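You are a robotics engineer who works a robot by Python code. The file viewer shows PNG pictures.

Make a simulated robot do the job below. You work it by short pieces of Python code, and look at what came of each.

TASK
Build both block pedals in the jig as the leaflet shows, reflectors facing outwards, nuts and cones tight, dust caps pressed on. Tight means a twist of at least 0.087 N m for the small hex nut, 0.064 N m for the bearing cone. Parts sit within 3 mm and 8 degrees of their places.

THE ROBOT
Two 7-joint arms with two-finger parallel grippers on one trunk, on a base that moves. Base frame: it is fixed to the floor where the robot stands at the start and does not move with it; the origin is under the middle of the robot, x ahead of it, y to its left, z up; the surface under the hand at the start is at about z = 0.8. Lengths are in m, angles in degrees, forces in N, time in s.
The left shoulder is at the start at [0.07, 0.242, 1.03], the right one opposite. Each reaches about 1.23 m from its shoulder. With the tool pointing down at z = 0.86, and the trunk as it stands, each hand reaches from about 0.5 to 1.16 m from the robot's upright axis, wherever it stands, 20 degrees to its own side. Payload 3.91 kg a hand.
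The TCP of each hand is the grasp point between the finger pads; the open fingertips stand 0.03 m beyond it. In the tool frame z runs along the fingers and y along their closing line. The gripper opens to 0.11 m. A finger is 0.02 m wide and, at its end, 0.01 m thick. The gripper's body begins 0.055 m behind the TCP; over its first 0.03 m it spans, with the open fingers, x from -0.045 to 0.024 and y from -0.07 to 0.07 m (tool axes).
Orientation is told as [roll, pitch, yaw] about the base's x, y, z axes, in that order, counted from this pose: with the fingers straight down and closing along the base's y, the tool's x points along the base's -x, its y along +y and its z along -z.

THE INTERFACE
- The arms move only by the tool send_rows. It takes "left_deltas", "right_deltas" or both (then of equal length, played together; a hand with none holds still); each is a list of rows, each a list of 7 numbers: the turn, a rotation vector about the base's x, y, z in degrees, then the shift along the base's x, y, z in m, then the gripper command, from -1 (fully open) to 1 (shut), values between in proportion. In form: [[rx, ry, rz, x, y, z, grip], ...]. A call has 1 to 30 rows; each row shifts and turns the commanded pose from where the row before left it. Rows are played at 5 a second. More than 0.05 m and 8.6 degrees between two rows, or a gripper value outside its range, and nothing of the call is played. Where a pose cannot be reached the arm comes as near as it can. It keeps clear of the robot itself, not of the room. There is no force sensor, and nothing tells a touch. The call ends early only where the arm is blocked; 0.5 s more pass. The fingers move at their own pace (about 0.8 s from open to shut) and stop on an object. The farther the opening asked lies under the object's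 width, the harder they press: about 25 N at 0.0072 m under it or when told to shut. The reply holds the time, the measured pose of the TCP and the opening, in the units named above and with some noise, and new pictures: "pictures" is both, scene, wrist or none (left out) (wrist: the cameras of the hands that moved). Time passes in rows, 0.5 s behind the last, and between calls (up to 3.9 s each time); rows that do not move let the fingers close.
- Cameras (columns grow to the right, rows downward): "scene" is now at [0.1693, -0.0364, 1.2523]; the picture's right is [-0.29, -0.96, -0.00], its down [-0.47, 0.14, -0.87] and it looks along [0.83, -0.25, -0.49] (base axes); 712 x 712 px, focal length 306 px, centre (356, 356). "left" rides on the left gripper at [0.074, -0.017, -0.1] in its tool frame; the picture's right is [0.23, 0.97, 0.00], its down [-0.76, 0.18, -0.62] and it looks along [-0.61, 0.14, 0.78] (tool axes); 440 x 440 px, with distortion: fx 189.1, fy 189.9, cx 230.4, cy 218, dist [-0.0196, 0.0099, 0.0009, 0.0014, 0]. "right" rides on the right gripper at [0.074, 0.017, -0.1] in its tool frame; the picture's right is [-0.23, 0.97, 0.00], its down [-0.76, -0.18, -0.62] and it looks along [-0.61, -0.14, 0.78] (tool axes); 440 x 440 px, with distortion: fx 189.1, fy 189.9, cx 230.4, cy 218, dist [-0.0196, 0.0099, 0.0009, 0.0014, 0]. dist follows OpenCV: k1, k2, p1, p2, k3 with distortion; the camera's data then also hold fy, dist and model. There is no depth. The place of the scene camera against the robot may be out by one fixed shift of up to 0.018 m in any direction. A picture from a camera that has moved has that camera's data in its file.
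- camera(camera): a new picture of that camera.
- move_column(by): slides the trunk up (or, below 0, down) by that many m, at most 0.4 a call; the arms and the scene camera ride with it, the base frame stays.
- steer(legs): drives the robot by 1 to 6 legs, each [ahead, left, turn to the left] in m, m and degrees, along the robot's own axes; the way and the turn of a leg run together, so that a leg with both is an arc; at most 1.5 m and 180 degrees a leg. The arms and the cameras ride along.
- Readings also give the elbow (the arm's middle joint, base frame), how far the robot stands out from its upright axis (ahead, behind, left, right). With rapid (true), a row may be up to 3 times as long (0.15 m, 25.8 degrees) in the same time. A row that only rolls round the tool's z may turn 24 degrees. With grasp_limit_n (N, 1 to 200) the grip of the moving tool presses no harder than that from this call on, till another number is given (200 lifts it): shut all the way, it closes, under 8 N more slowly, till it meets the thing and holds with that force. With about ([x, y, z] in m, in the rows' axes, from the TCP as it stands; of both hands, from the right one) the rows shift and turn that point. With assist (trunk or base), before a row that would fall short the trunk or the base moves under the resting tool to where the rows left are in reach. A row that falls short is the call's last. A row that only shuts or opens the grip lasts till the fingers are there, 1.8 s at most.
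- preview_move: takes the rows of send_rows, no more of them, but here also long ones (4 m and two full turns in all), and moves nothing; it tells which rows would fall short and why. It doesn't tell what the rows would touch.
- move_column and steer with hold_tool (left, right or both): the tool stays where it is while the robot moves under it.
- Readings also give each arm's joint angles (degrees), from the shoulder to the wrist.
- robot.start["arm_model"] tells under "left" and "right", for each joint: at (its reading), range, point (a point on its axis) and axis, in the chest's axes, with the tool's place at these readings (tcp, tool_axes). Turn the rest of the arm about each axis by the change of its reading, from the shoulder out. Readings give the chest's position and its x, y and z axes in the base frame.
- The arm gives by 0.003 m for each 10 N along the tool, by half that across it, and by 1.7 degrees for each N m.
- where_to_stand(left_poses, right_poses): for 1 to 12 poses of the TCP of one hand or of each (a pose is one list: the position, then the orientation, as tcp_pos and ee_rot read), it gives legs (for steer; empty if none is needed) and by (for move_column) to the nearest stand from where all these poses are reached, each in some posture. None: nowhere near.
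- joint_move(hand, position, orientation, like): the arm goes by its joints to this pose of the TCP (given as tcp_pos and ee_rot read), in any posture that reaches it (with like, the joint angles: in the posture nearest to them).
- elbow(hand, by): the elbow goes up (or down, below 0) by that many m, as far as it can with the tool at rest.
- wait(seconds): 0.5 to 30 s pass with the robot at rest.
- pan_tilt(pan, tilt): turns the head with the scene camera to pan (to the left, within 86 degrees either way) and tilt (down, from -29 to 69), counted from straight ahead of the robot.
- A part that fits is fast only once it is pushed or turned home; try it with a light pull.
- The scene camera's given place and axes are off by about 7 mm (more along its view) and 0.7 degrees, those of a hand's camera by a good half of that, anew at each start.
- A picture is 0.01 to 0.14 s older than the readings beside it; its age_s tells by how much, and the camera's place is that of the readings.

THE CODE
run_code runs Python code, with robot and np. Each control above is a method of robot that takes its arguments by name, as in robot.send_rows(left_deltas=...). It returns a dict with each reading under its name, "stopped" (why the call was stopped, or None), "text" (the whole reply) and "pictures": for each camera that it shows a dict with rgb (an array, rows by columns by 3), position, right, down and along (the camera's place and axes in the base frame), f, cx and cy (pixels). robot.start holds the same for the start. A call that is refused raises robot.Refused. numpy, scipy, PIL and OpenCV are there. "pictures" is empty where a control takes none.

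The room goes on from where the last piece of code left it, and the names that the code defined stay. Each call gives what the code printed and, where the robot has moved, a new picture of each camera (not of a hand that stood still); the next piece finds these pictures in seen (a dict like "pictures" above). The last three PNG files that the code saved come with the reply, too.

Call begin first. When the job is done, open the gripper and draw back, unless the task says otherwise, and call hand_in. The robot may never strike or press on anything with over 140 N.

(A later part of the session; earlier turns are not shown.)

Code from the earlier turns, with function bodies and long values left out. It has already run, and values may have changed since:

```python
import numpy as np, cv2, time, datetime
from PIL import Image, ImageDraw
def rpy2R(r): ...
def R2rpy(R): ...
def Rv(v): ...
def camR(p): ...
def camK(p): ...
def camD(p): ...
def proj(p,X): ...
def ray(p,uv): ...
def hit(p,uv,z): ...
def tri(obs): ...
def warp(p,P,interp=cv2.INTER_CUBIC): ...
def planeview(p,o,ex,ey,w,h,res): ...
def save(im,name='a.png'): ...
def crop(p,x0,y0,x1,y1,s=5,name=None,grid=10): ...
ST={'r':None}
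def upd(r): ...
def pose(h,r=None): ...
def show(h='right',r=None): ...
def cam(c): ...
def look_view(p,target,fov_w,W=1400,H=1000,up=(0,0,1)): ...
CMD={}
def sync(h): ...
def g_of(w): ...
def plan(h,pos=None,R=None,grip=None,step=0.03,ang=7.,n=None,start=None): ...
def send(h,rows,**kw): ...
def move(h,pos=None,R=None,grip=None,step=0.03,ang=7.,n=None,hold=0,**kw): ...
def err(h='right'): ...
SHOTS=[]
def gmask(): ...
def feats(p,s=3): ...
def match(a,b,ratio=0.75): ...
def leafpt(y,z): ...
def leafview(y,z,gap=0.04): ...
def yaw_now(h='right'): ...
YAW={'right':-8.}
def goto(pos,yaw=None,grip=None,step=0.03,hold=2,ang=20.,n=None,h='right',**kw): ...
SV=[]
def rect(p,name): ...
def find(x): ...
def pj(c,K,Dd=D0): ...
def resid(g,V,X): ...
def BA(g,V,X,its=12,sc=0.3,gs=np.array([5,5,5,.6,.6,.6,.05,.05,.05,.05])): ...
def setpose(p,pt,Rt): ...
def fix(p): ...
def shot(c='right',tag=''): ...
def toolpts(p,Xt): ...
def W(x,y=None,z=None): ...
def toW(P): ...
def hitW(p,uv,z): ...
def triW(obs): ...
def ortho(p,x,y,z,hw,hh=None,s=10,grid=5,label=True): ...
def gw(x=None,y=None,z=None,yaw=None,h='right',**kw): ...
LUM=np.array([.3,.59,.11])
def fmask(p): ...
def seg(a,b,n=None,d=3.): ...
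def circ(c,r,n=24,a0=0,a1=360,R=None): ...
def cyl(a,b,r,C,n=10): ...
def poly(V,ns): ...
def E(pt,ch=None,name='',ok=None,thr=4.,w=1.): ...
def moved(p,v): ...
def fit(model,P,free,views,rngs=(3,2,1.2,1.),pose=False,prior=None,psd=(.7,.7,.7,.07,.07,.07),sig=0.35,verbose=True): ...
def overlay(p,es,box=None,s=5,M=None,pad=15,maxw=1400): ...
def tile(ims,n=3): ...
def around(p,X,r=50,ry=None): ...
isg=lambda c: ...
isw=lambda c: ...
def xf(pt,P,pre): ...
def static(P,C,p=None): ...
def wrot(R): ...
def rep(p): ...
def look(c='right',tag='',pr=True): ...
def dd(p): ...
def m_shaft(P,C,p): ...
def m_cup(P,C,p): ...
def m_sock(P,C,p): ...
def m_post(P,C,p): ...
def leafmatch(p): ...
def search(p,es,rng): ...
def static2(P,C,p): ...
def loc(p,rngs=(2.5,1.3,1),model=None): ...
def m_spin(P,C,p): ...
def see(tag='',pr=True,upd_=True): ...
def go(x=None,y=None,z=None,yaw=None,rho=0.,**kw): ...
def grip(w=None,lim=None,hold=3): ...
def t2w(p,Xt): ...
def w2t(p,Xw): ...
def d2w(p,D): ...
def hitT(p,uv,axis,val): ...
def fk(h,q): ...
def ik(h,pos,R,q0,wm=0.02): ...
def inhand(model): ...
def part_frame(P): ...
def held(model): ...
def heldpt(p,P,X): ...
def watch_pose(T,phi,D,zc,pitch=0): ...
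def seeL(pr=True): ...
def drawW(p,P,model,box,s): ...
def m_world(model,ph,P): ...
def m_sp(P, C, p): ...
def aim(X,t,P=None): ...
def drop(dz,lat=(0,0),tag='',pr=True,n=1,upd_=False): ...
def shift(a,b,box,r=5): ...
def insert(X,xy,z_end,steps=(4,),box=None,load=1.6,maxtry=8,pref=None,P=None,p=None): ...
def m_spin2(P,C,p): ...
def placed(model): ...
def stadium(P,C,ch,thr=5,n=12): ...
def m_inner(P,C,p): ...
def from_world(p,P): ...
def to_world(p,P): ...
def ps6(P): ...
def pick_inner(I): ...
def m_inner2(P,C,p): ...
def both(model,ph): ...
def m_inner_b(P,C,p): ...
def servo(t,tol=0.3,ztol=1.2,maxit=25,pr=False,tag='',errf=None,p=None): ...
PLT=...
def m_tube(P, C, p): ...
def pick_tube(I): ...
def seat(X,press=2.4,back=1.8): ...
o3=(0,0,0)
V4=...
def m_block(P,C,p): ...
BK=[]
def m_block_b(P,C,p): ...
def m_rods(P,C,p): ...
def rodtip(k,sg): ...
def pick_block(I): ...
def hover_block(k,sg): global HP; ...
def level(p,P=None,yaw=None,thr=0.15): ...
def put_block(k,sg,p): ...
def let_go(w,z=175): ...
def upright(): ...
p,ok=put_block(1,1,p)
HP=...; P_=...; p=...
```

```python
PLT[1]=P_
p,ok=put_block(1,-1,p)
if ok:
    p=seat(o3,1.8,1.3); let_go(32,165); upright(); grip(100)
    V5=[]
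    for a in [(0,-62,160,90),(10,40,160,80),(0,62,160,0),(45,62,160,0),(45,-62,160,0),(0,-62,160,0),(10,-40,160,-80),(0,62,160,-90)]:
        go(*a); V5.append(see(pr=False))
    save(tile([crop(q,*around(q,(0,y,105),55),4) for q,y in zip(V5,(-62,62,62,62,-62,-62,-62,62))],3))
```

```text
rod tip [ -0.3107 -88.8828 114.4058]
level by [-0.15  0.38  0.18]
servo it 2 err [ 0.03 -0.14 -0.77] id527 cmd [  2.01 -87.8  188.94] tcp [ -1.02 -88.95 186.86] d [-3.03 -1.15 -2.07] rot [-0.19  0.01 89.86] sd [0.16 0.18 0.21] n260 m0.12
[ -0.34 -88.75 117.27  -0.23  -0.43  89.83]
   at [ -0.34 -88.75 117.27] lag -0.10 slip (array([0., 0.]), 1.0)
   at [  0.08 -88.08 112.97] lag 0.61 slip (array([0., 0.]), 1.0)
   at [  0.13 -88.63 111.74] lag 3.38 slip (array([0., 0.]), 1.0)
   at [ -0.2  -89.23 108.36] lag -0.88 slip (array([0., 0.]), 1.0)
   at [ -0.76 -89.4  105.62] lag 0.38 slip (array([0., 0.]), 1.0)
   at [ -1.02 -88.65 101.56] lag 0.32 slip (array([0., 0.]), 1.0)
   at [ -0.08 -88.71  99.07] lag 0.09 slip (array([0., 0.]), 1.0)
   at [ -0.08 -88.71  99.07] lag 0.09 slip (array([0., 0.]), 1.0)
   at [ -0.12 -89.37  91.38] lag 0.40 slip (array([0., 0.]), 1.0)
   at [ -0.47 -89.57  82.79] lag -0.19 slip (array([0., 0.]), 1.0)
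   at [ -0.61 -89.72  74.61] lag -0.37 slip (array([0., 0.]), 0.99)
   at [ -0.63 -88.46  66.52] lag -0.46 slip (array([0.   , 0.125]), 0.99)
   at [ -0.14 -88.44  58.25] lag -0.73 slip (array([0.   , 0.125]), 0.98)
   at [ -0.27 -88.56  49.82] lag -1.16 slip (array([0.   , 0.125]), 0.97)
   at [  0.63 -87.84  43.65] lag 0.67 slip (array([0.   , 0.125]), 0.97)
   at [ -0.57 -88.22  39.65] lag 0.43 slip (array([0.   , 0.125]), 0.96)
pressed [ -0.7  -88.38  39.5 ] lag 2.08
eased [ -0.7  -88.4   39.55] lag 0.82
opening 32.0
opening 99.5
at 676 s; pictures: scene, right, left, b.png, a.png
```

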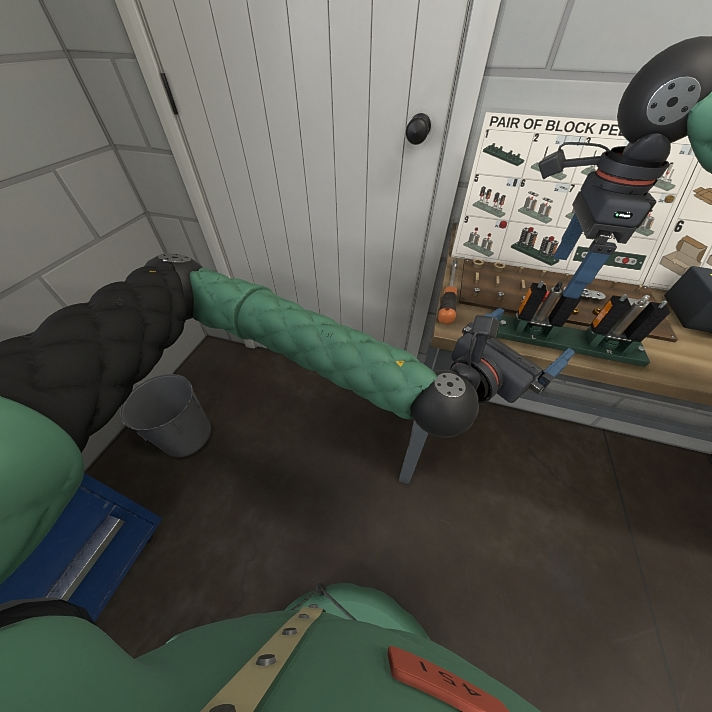

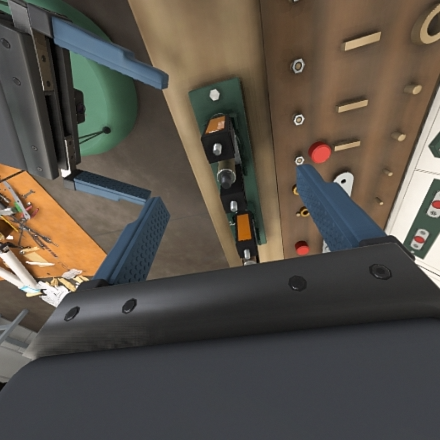

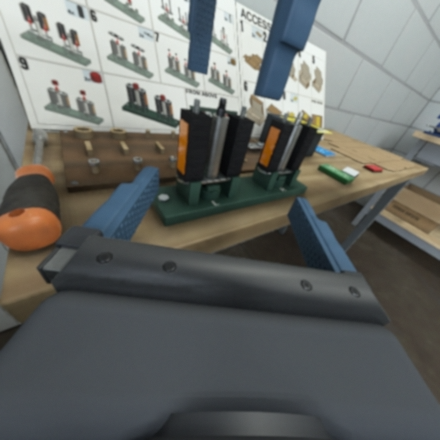

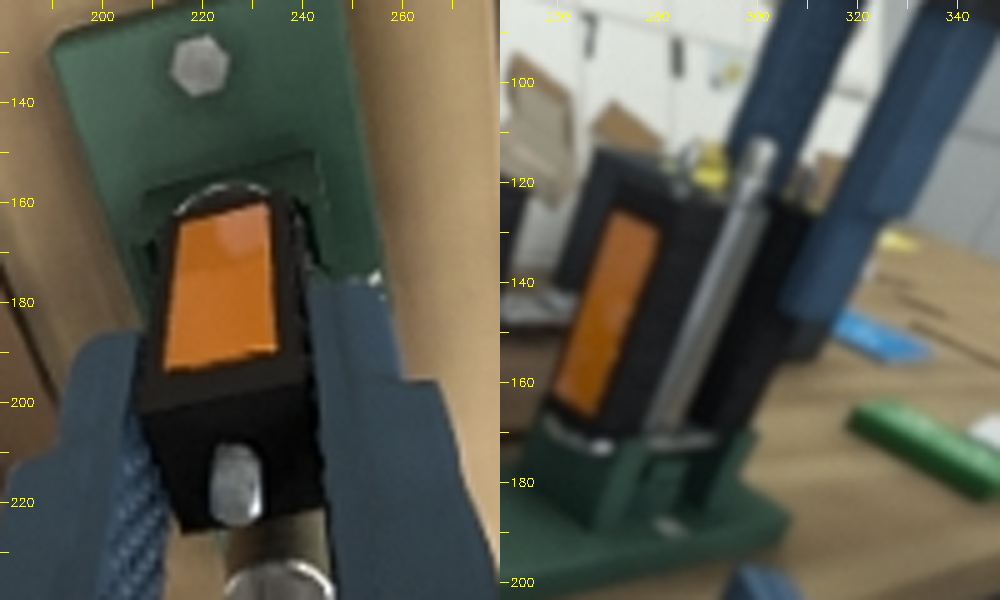

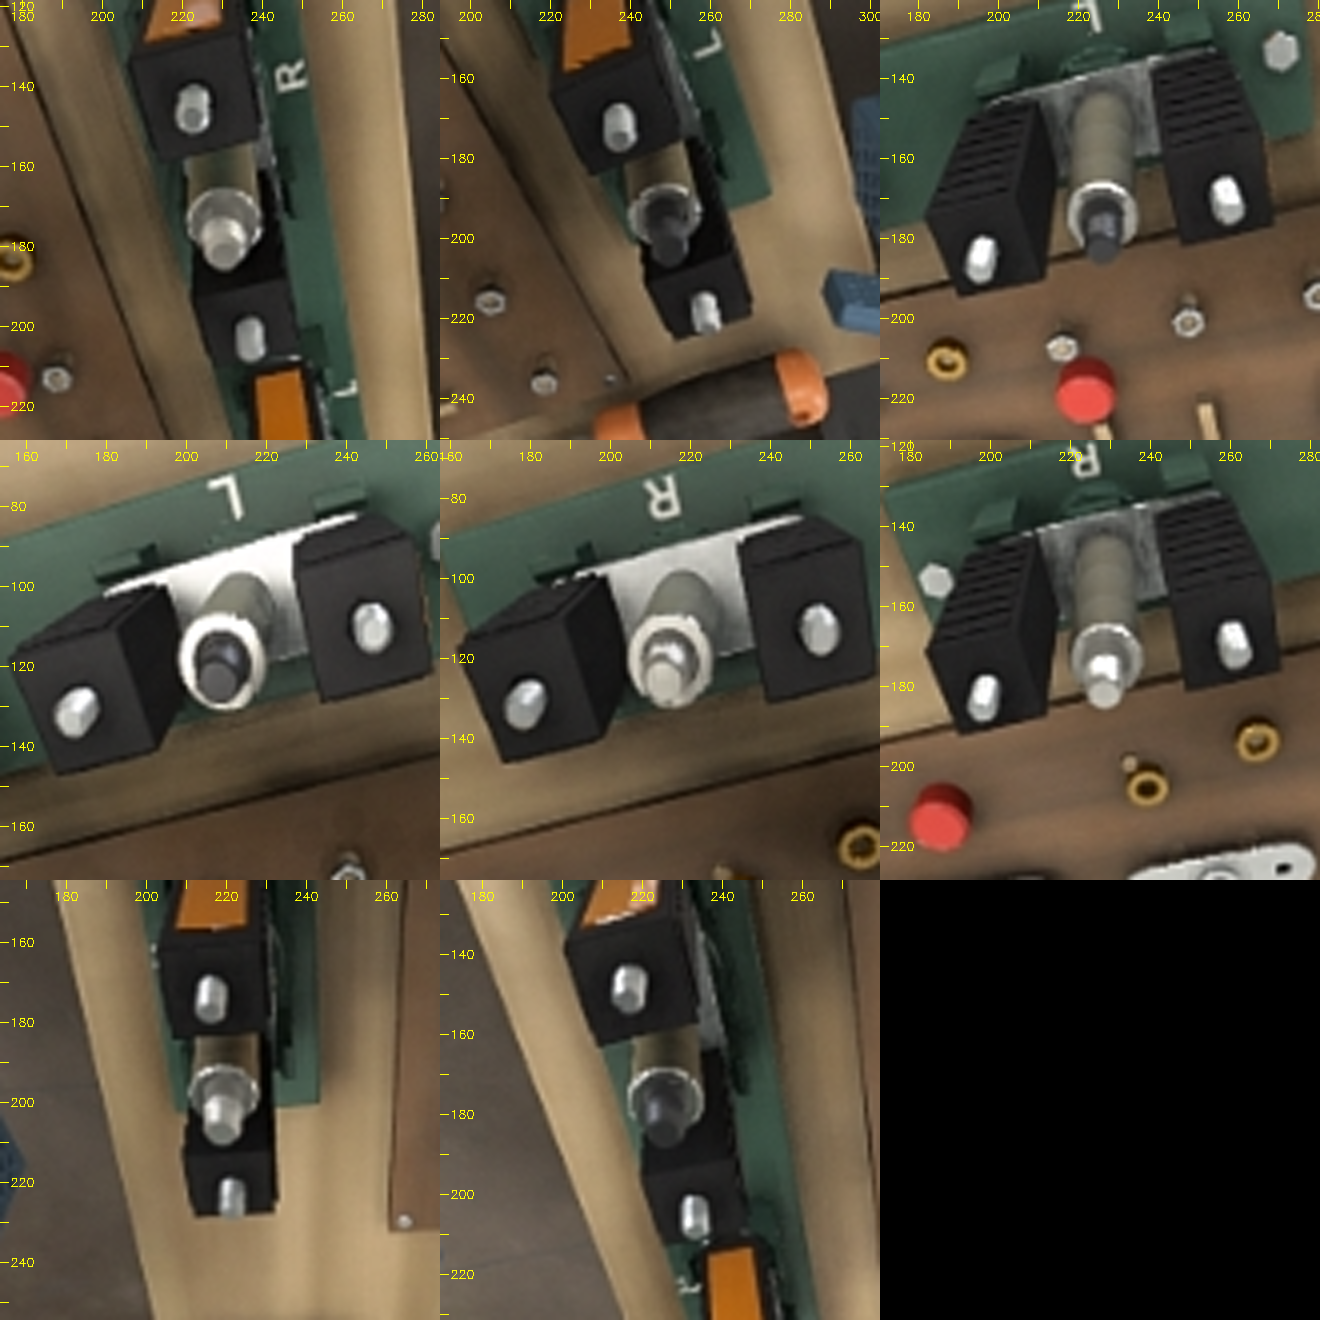

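```python
def m_stud(P,C,p):
    x,y,t,r=P['x'],P['y'],P['t'],P['r']; ch=P['ch']; zb=P['zb']
    s1,s2=cyl((x,y,zb+.5),(x,y,t-1.5),r,C,6); az=np.degrees(np.arctan2(y-C[1],x-C[0]))
    return [E(s1,ch,thr=5),E(s2,ch,thr=5),E(circ((x,y,t),r-P['c'],8,az-50,az+50),ch,thr=4),E(circ((x,y,zb),r,8,az+120,az+240),ch,thr=5,w=P.get('wb',1))]
def near(vs,x,y,d=125): return [q for q in vs if np.hypot(*(toW(q['position'])[:2]-[x,y]))<d]
STUD={}
for k,sg in ((0,1),(0,-1),(1,1),(1,-1)):
    t=rodtip(k,sg); STUD[k,sg]=fit(m_stud,dict(x=t[0],y=t[1],t=114.4,r=2.95,c=.7,zb=104,ch=LUM),['x','y','t','r'],near(V5,t[0],t[1]),rngs=(1.5,1,1))
for k in (0,1):
    STUD[k,0]=fit(m_stud,dict(x=0,y=62-124*k,t=118,r=4.05,c=.9,zb=108,ch=None,wb=0),['x','y','t','r'],near(V5,0,62-124*k),rngs=(1.5,1,1))
    fit(lambda P,C,p:[E(circ((P['x'],P['y'],P['z']),P['r'],24),LUM,thr=6)],dict(x=0,y=62-124*k,z=104,r=8),['x','y','z','r'],near(V5,0,62-124*k),rngs=(1.5,1,1))
def m_outer(P,C,p):
    es=stadium(P,C,LUM)
    for sg in (1,-1): es.append(E(circ((0,sg*P['d'],0),P['rh'],14),-LUM,thr=8))
    es.append(E(circ((0,0,P['hb']),P['ri'],16),-LUM,thr=8,w=P.get('wi',1)))
    es.append(E(circ((0,0,P['hb']),P['rb'],20),None,thr=3,w=.5*P.get('wi',1)))
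    return es
O0=dict(x=143.5,y=-51,z=21,rx=0,ry=0,rz=0,a=27,w=13,th=.7,d=27,rh=3.3,hb=3,ri=4.5,rb=8)
vsO=V4+[SV[2],SV[3],SV[4],SV[6],SV[11],SV[12],SV[13],SV[16],SV[14]]
OP=[fit(placed(m_outer),{**O0,'x':x,'y':y},['x','y','z','rz','a','w','d','rh','hb','ri','rb'],vsO,rngs=(4,3,2,1.2,1)) for x,y in ((143.5,-51),(137.5,-156))]
save(tile([overlay(q,placed(m_outer)(OP[k],toW(q['position']),q),around(q,(OP[k]['x'],OP[k]['y'],21),55),4) for q,k in ((V4[0],0),(V4[5],0),(SV[16],0),(V4[4],1),(V4[6],1),(SV[12],1))]))
```

```text
x=-0.32(0.05) y=88.49(0.05) t=114.56(0.22) r=3.01(0.04) | n [20, 28, 28, 0, 28] med 0.15
x=0.33(0.03) y=34.48(0.03) t=114.17(0.10) r=3.03(0.02) | n [28, 28, 28, 28, 28, 28, 28] med 0.13
x=0.36(0.04) y=-34.24(0.04) t=114.05(0.15) r=3.03(0.03) | n [28, 27, 28, 28, 28, 28] med 0.20
x=-0.29(0.05) y=-88.22(0.05) t=114.52(0.22) r=3.00(0.04) | n [28, 0, 28, 27, 20] med 0.12
x=0.05(0.04) y=61.90(0.05) t=117.48(0.12) r=4.18(0.04) | n [19, 20, 17, 20, 6, 16] med 0.15
x=-0.10(0.05) y=61.73(0.05) z=102.51(0.11) r=8.00(0.03) | n [19, 20, 24, 18, 13, 18] med 0.35
x=0.06(0.05) y=-61.75(0.05) t=117.43(0.16) r=4.26(0.04) | n [20, 18, 17, 15, 20] med 0.13
x=-0.09(0.05) y=-61.40(0.06) z=102.45(0.16) r=8.12(0.04) | n [20, 19, 21, 18, 22] med 0.23
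x=144.16(0.01) y=-48.03(0.02) z=20.67(0.06) rz=-0.08(0.04) a=26.90(0.04) w=12.93(0.02) d=26.99(0.03) rh=3.26(0.02) hb=3.74(0.11) ri=4.95(0.03) rb=4.96(0.03) | n 2075 med 0.13
x=137.88(0.01) y=-153.36(0.03) z=20.90(0.06) rz=-0.02(0.04) a=26.84(0.04) w=12.90(0.02) d=26.94(0.03) rh=3.28(0.02) hb=3.84(0.09) ri=4.96(0.03) rb=4.96(0.04) | n 1793 med 0.14
at 676 s; pictures: a.png
```

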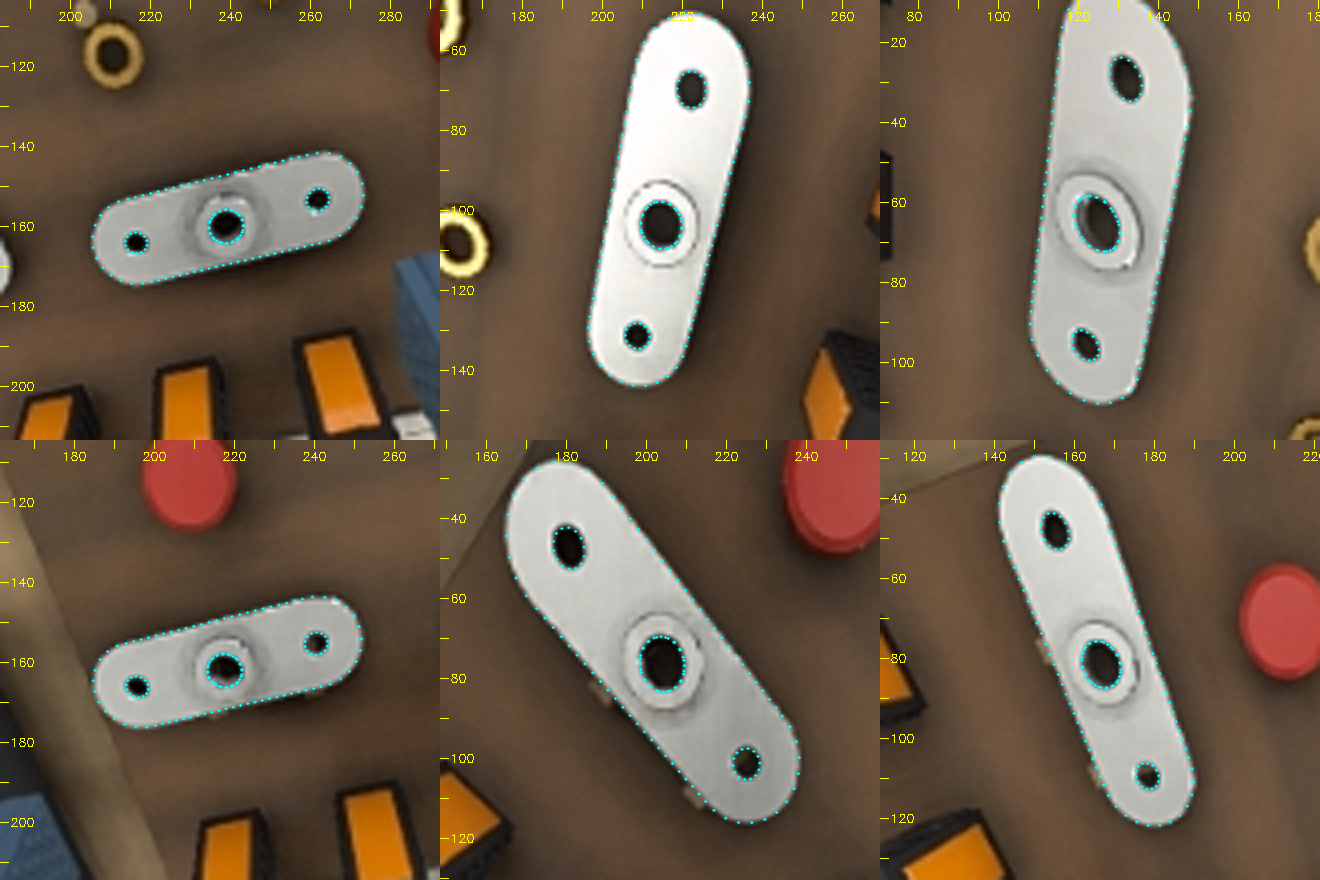

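```python
save(tile([ortho(q,141,-100,18,100,28,s=7) for q in (V4[0],V4[2],V4[3],SV[14])],1))
```

```text
at 676 s; pictures: a.png
```

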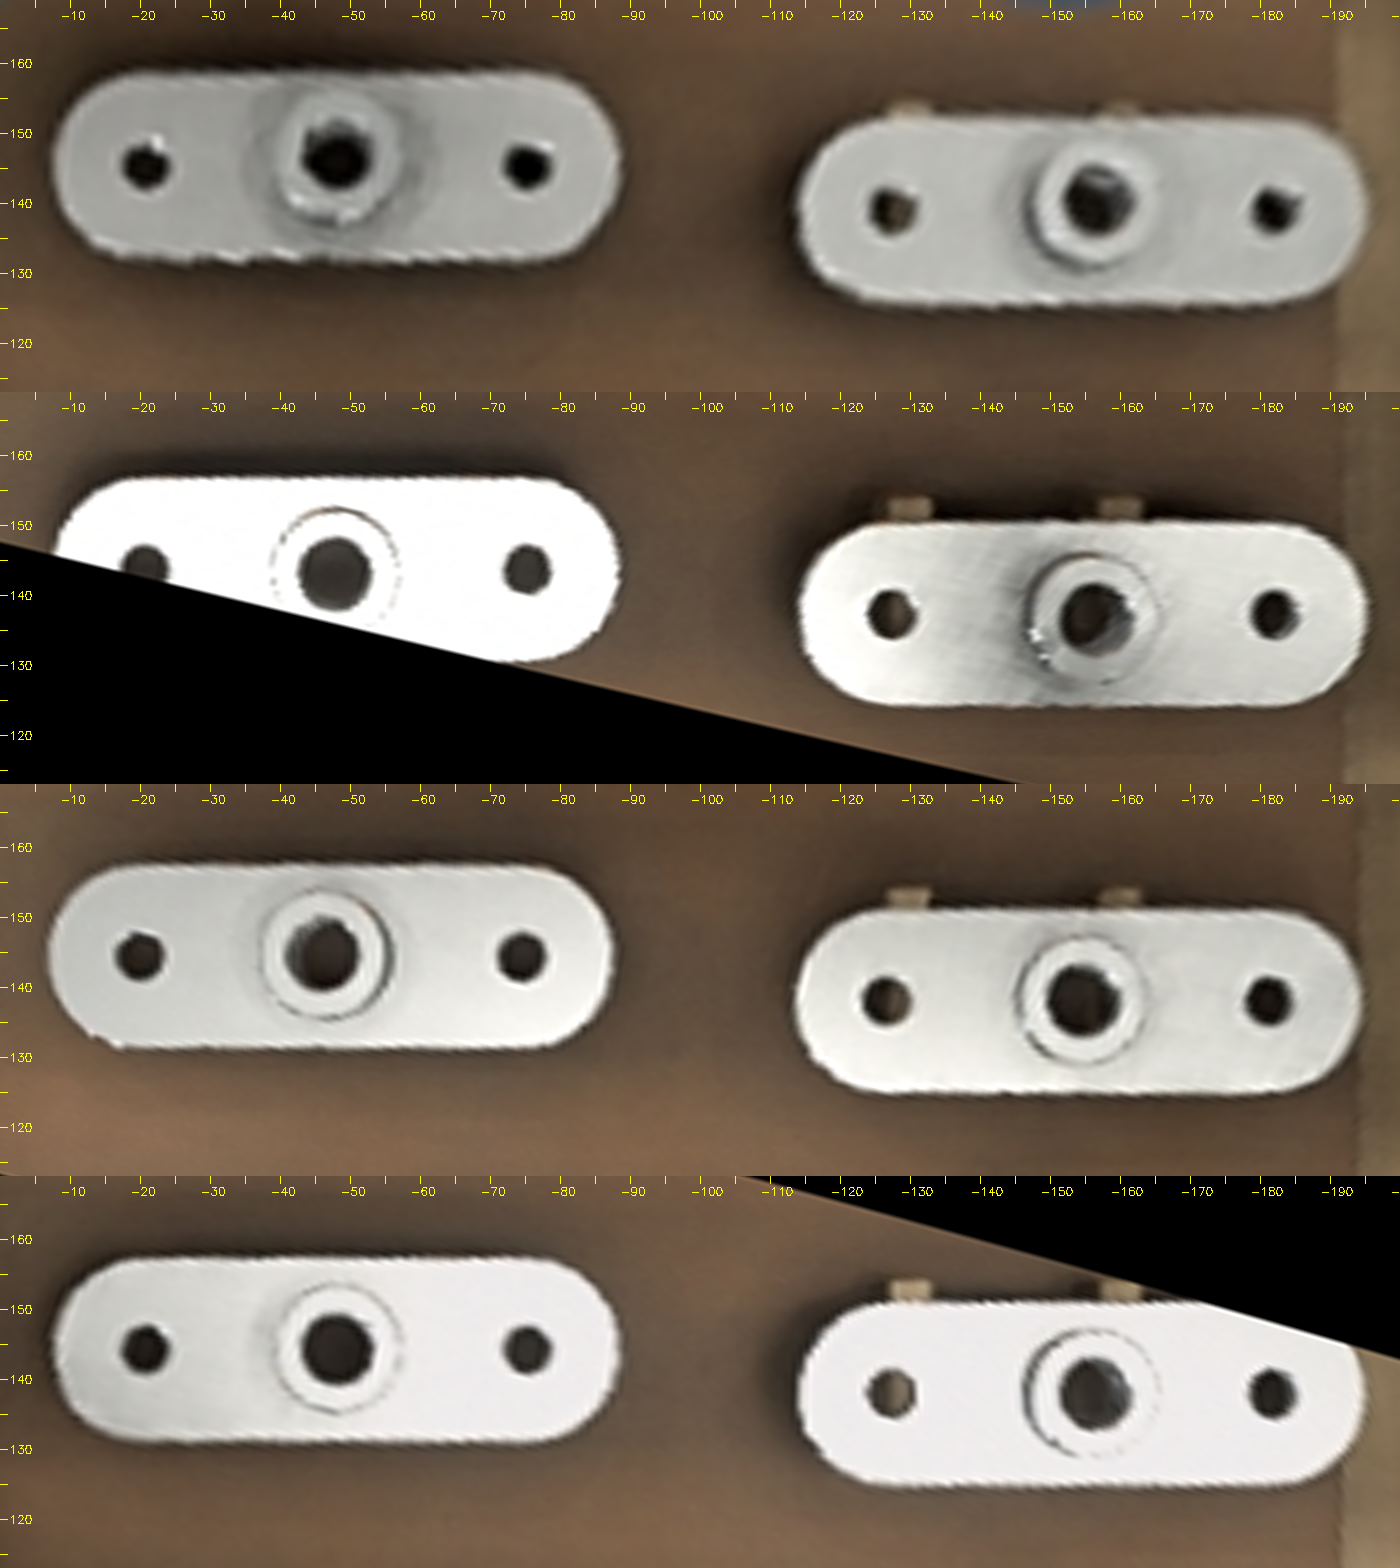

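```python
for O in OP: O.update(rb=8.2)
def pick_outer(I,yg):
    go(z=175,hold=0); go(I['x'],yg,175,-90,grip=g_of(0.036),hold=0); go(z=75,step=0.015); p=servo((I['x']-.3,yg,62),0.7,1.5)
    I=fit(placed(m_outer),I,['x','y','rz'],[p],rngs=(1.5,1))
    p=servo((I['x']-.3,yg,53),0.5,1.0)
    go(z=43,step=0.004); p=servo((I['x']-.3,yg,43),0.6,1.0)
    grip(None,15); p1=see(); H=from_world(p1,I); print('from pick',ps6(H))
    go(z=70,step=0.003); p2=see(); print(ST['r']['right_opening'])
    H=fit(held(m_outer),H,['x','y','z','rx','ry','rz'],[p2],rngs=(2,1.2,1),prior=dict(z=.3,rx=.7,ry=.7))
    save(tile([crop(p1,170,120,290,260,5),overlay(p2,held(m_outer)(H,None,p2),[170,120,290,260],5)]))
    return H
HP=pick_outer(OP[0],-48)
```

```text
servo it 2 err [ 0.15 -0.02 -0.45] id555 cmd [144.24 -47.34  66.21] tcp [143.72 -47.98  62.45] d [-0.53 -0.65 -3.76] rot [  0.08   0.2  -90.01] sd [0.11 0.1  0.1 ] n119 m0.17
x=143.95(0.04) y=-48.12(0.07) rz=-0.06(0.12) | n [134] med 0.14
servo it 8 err [-0.22 -0.05 -0.3 ] id564 cmd [144.42 -46.54  56.  ] tcp [143.87 -47.95  53.3 ] d [-0.55 -1.42 -2.69] rot [  0.     0.24 -90.01] sd [0.11 0.11 0.09] n96 m0.20
servo it 0 err [0.35 0.21 0.01] id565 cmd [144.42 -46.54  45.36] tcp [143.3  -48.21  42.99] d [-1.12 -1.68 -2.37] rot [ -0.08   0.24 -89.99] sd [0.26 0.35 0.33] n69 m0.12
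opening 26.2
id566 cmd [144.42 -46.54  45.36] tcp [143.44 -48.24  43.07] d [-0.99 -1.7  -2.28] rot [ -0.08  -0.04 -89.96] sd [0.26 0.35 0.33] n80 m0.10
from pick [ -0.13   0.54 -22.4    0.09  -0.03  89.9 ]
id567 cmd [144.42 -46.54  72.33] tcp [144.49 -47.5   70.17] d [ 0.06 -0.96 -2.16] rot [  0.    -0.04 -90.  ] sd [0.11 0.11 0.09] n119 m0.16
0.0262
x=0.01(0.15) y=-0.24(0.07) z=-22.43(0.25) rx=0.26(0.45) ry=0.07(0.45) rz=89.96(0.14) | n [108] med 0.27
at 691 s; pictures: scene, right, left, a.png
```

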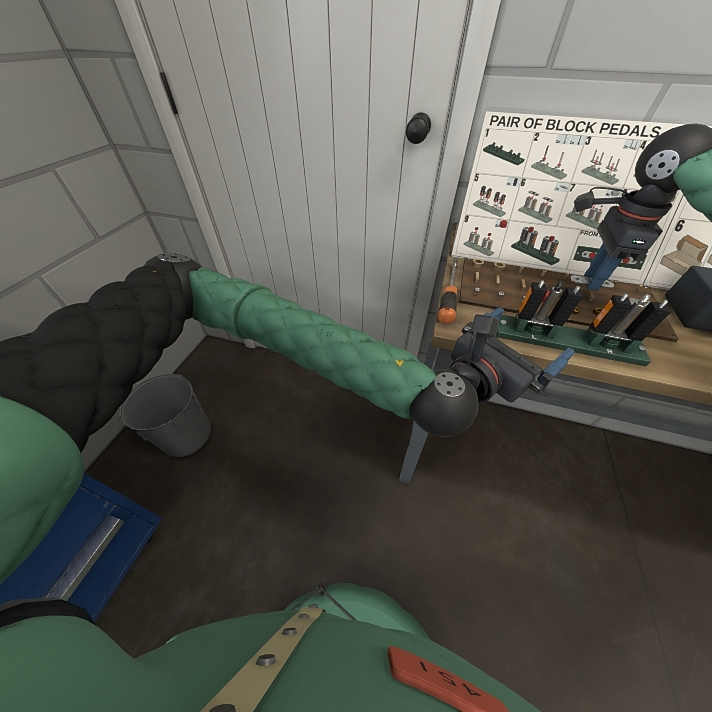

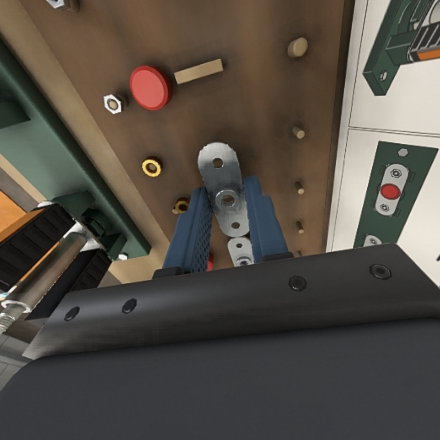

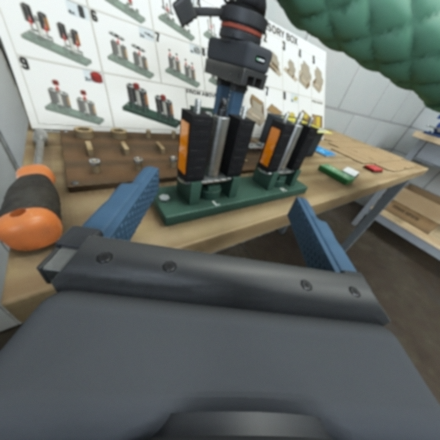

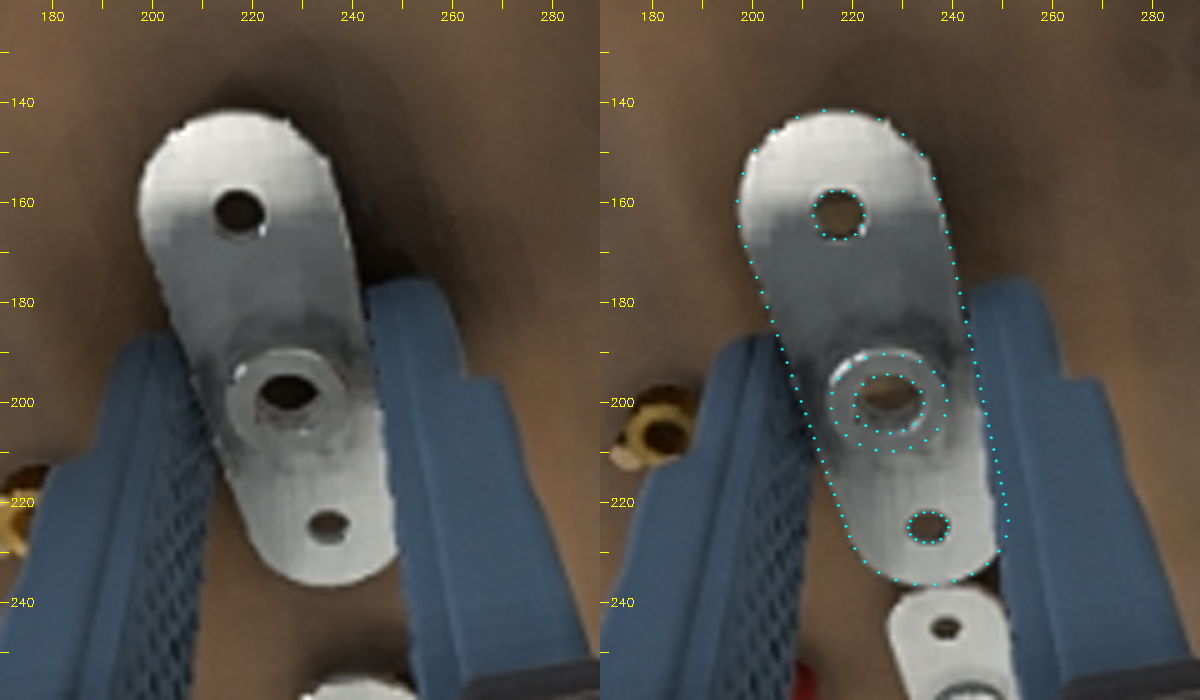

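```python
def pedal_frame(k):
    a,b=STUD[k,1],STUD[k,-1]; c=np.array([(a['x']+b['x'])/2,(a['y']+b['y'])/2]); return c,np.degrees(np.arctan2(-(a['x']-b['x']),a['y']-b['y']))
und=(0,0,-3)
def hover_outer(k):
    global HP
    c,rz=pedal_frame(k); print('target',c,rz)
    go(z=178,step=0.015,hold=0); go(c[0],c[1],178,-90+rz); p=servo((0,0,0),1.0,1.5,errf=aim(und,(c[0],c[1],126)))
    HP=fit(held(m_outer),{**HP,'wi':0.3},['x','y','z','rx','ry','rz'],[p],rngs=(1.5,1.2,1),prior=dict(z=.15,rx=.5,ry=.5)); Wp=to_world(p,HP); print(ps6(Wp))
    if abs(Wp['rz']-rz)>0.25: goto(W(toW(CMD['right'][0])+[0,0,1.3]),YAW['right']-Wp['rz']+rz); p=see()
    p=servo((0,0,0),0.4,1.0,errf=aim(und,(c[0],c[1],120)),p=p); pl=seeL(False); print(ps6(to_world(p,HP)))
    save(np.hstack([overlay(p,held(m_outer)(HP,None,p),[170,120,290,260],5),overlay(pl,placed(m_outer)({**to_world(p,HP),'th':3},toW(pl['position']),pl),around(pl,(c[0],c[1],115),60,70),5)]))
    return p
p=hover_outer(0)
```

```text
target [ 0.0062 61.4866] 0.6886477109265468
servo it 1 err [-0.26 -0.69 -1.45] id569 cmd [  1.54  63.24 152.28] tcp [  0.49  62.16 152.88] d [-1.05 -1.08  0.6 ] rot [  0.02   0.03 -89.51] sd [0.18 0.18 0.41] n122 m0.08
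x=-0.10(0.10) y=-0.15(0.08) z=-22.41(0.14) rx=0.18(0.39) ry=-0.00(0.40) rz=90.01(0.19) | n [79] med 0.27
[  0.35  62.27 130.47   0.14  -0.14   0.5 ]
servo it 2 err [-0.02  0.02  0.93] id571 cmd [  1.07  62.38 144.36] tcp [  0.18  61.36 144.48] d [-0.89 -1.02  0.12] rot [ -0.01   0.01 -89.52] sd [0.17 0.17 0.38] n121 m0.07
[  0.02  61.46 122.07   0.12  -0.1    0.49]
at 697 s; pictures: scene, right, a.png
```

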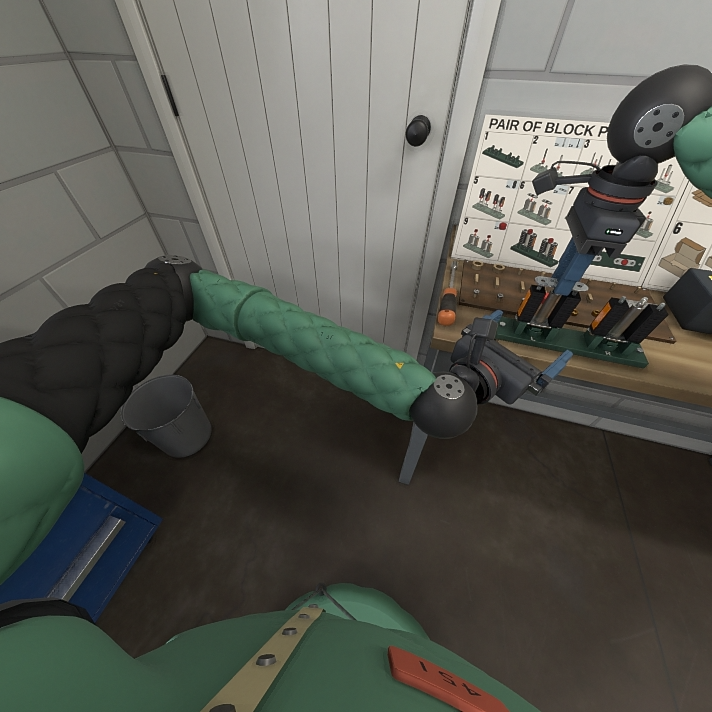

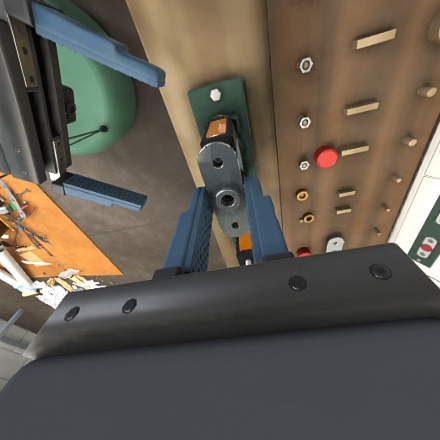

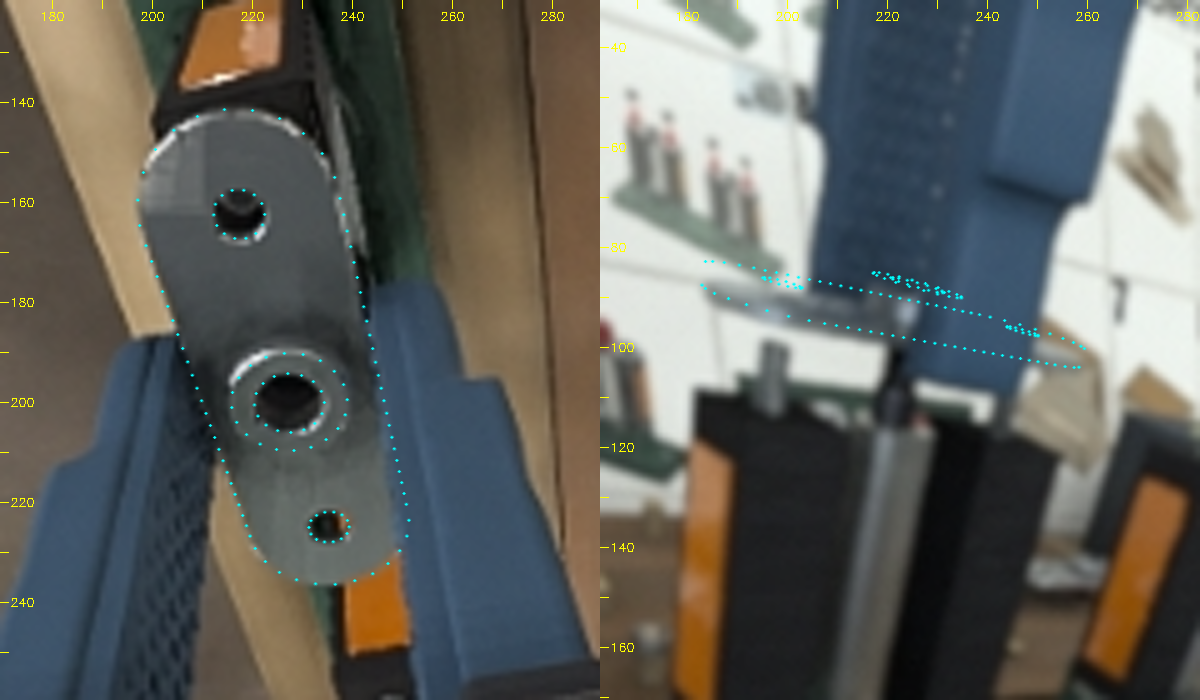

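```python
ob=(200,146,236,176)
def put_outer(k,p):
    c,rz=pedal_frame(k)
    p,ok=insert(und,c,104.5,steps=(3.2,3.5,3,3,3),box=ob,p=p); pl=seeL(False)
    save(np.hstack([crop(p,170,120,290,260,5),crop(pl,*around(pl,(c[0],c[1],105),60,70),5)]))
    return p,ok
p,ok=put_outer(0,p)
```

```text
at [  0.03  61.46 119.07] lag 0.02 slip (array([0., 0.]), 1.0)
   at [  0.66  61.39 114.74] lag -1.11 slip (array([0.   , 0.125]), 0.93)
   at [  0.46  61.71 111.26] lag -1.09 slip (array([0.125, 0.25 ]), 0.35)
   at [ -0.18  61.45 109.39] lag 0.04 slip (array([-4.625,  5.   ]), 0.28)
   at [ -0.46  61.26 105.28] lag -1.08 slip (array([-5., -5.]), 0.18)
   at [ -0.43  61.15 104.89] lag 0.01 slip (array([-5., -5.]), 0.18)
   at [ -0.    61.43 104.59] lag 1.02 slip (array([-5., -5.]), 0.17)
   at [  0.45  61.67 104.44] lag 2.16 slip (array([-4.25,  5.  ]), 0.17)
at 701 s; pictures: scene, right, left, a.png
```

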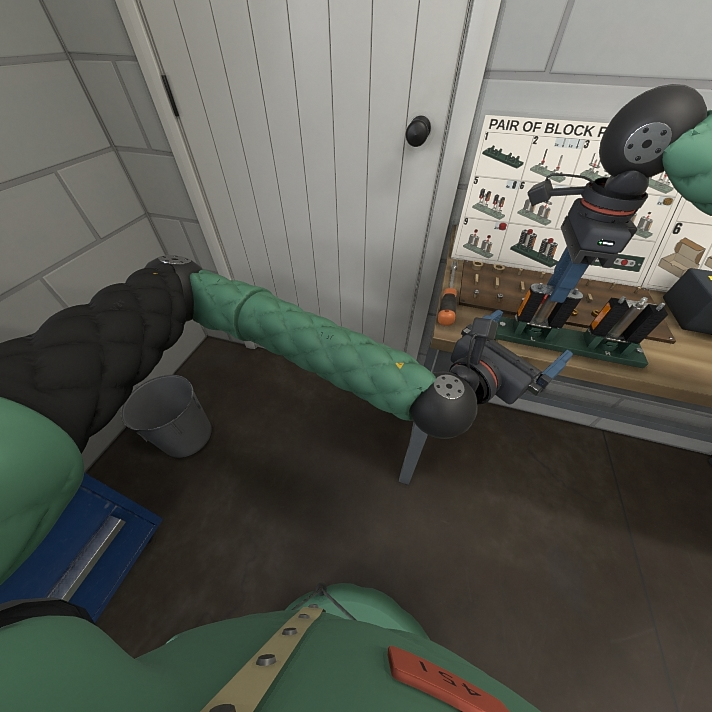

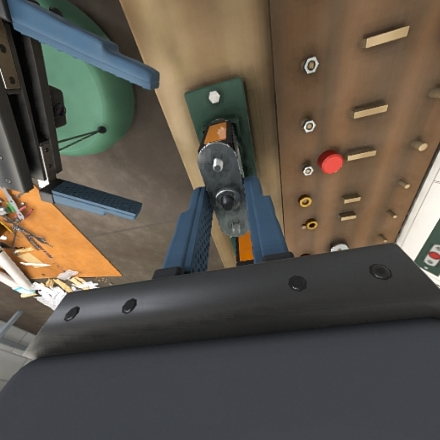

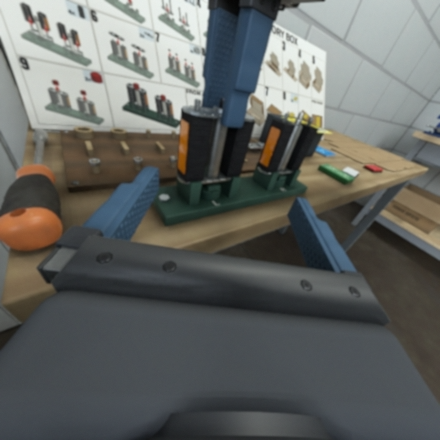

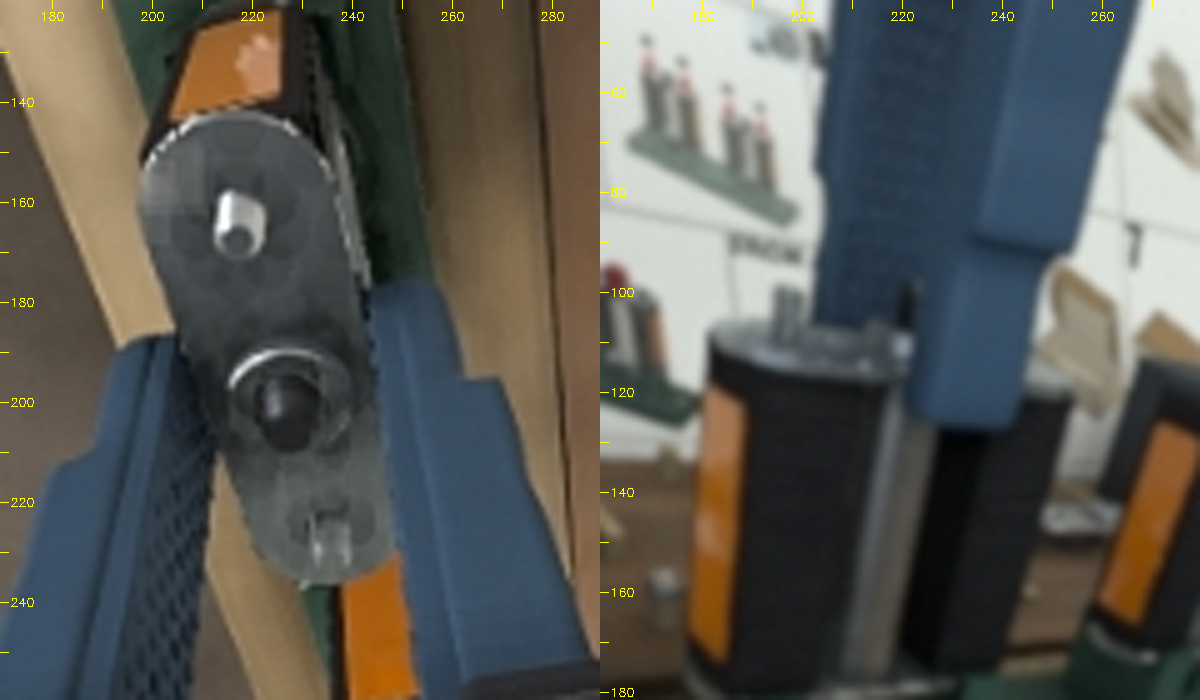

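```python
p=drop(-1.4); let_go(36)
HP=pick_outer(OP[1],-144.8)
save(np.array(Image.open('a.png')),'b.png')
p=hover_outer(1)
```

```text
id581 cmd [  1.06  62.65 128.98] tcp [  0.45  61.57 129.95] d [-0.6  -1.08  0.96] rot [  0.02   0.01 -89.52] sd [0.16 0.15 0.38] n120 m0.09
opening 36.1
servo it 4 err [-0.04 -0.18  0.41] id586 cmd [ 139.17 -145.34   64.85] tcp [ 137.62 -144.62   61.59] d [-1.55  0.72 -3.26] rot [  0.1   -0.03 -89.96] sd [0.2  0.18 0.28] n108 m0.12
x=137.51(0.04) y=-152.95(0.07) rz=-0.10(0.12) | n [135] med 0.13
servo it 1 err [-0.24  0.18 -0.89] id588 cmd [ 138.8  -145.42   56.14] tcp [ 137.45 -144.98   53.89] d [-1.35  0.44 -2.25] rot [  0.12  -0.03 -89.95] sd [0.2  0.18 0.26] n108 m0.11
servo it 1 err [0.38 0.38 0.6 ] id590 cmd [ 138.51 -144.7    44.75] tcp [ 136.83 -145.18   42.4 ] d [-1.68 -0.49 -2.35] rot [  0.13  -0.01 -89.94] sd [0.2  0.17 0.25] n97 m0.10
opening 26.2
id591 cmd [ 138.51 -144.7    44.75] tcp [ 137.39 -145.     42.26] d [-1.12 -0.3  -2.49] rot [ -0.06   0.11 -89.93] sd [0.19 0.17 0.26] n105 m0.11
from pick [  7.99   0.14 -21.34  -0.04  -0.14  89.83]
id592 cmd [ 138.51 -144.7    72.48] tcp [ 137.33 -145.07   70.29] d [-1.18 -0.37 -2.19] rot [ -0.1    0.1  -89.92] sd [0.19 0.18 0.29] n121 m0.11
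0.0262
x=7.98(0.17) y=-0.22(0.07) z=-21.31(0.25) rx=-0.12(0.43) ry=-0.18(0.43) rz=89.95(0.14) | n [106] med 0.19
target [  0.0319 -61.231 ] -0.6894940836916214
servo it 1 err [-0.27  0.16 -0.79] id594 cmd [  2.31 -52.5  153.23] tcp [  0.55 -53.45 151.12] d [-1.76 -0.95 -2.11] rot [  0.11   0.12 -90.53] sd [0.17 0.41 0.29] n132 m0.10
x=8.00(0.12) y=-0.17(0.10) z=-21.30(0.14) rx=-0.13(0.41) ry=-0.20(0.41) rz=90.07(0.24) | n [65] med 0.23
[  0.35 -61.41 129.8   -0.09  -0.15  -0.46]
servo it 6 err [-0.07  0.21  0.93] id600 cmd [  0.61 -53.36 145.28] tcp [  0.29 -53.48 143.39] d [-0.33 -0.13 -1.89] rot [  0.11   0.12 -90.53] sd [0.17 0.42 0.28] n127 m0.11
[  0.09 -61.44 122.07  -0.09  -0.16  -0.46]
at 726 s; pictures: scene, right, left, b.png, a.png
```

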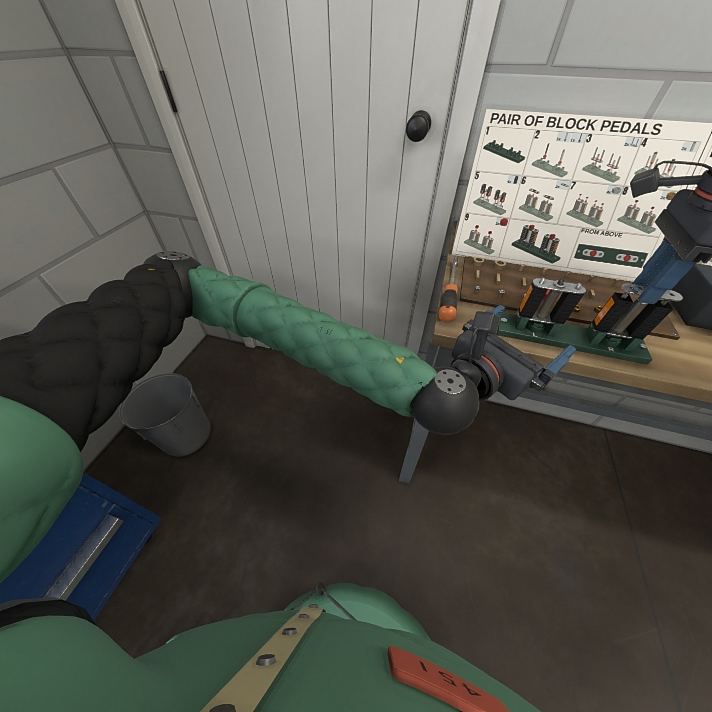

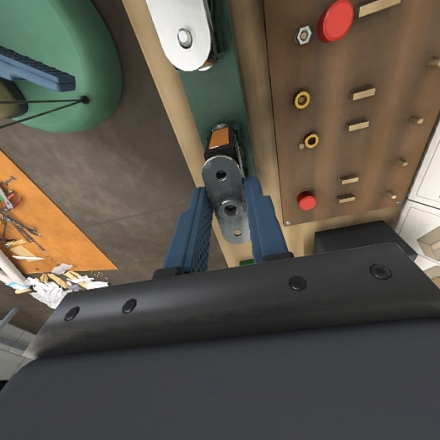

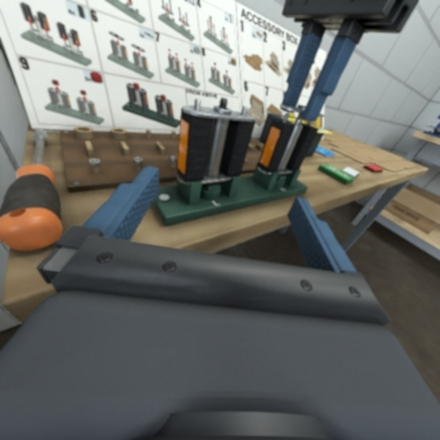

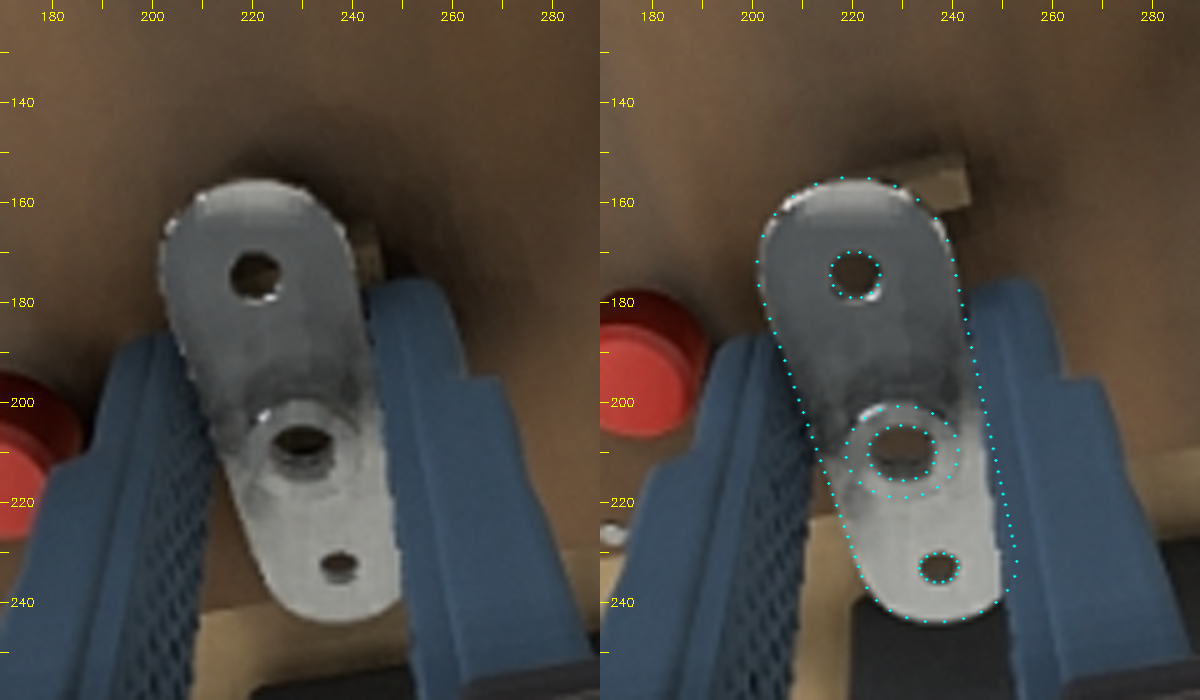

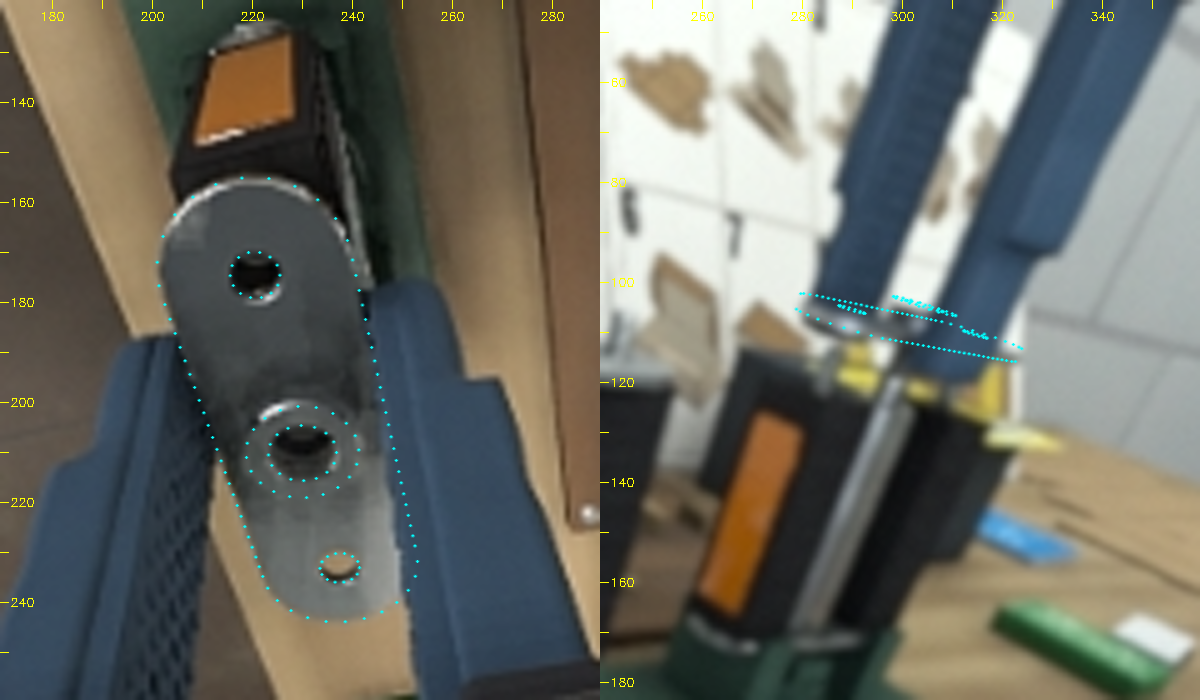

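```python
save(tile([ortho(q,150,0,18,210,75,s=3.4,grid=10) for q in (SHOTS[600],SHOTS[580] if SHOTS[580]['cam']=='right' else SHOTS[579],V5[3])],1))
```

```text
at 726 s; pictures: a.png
```

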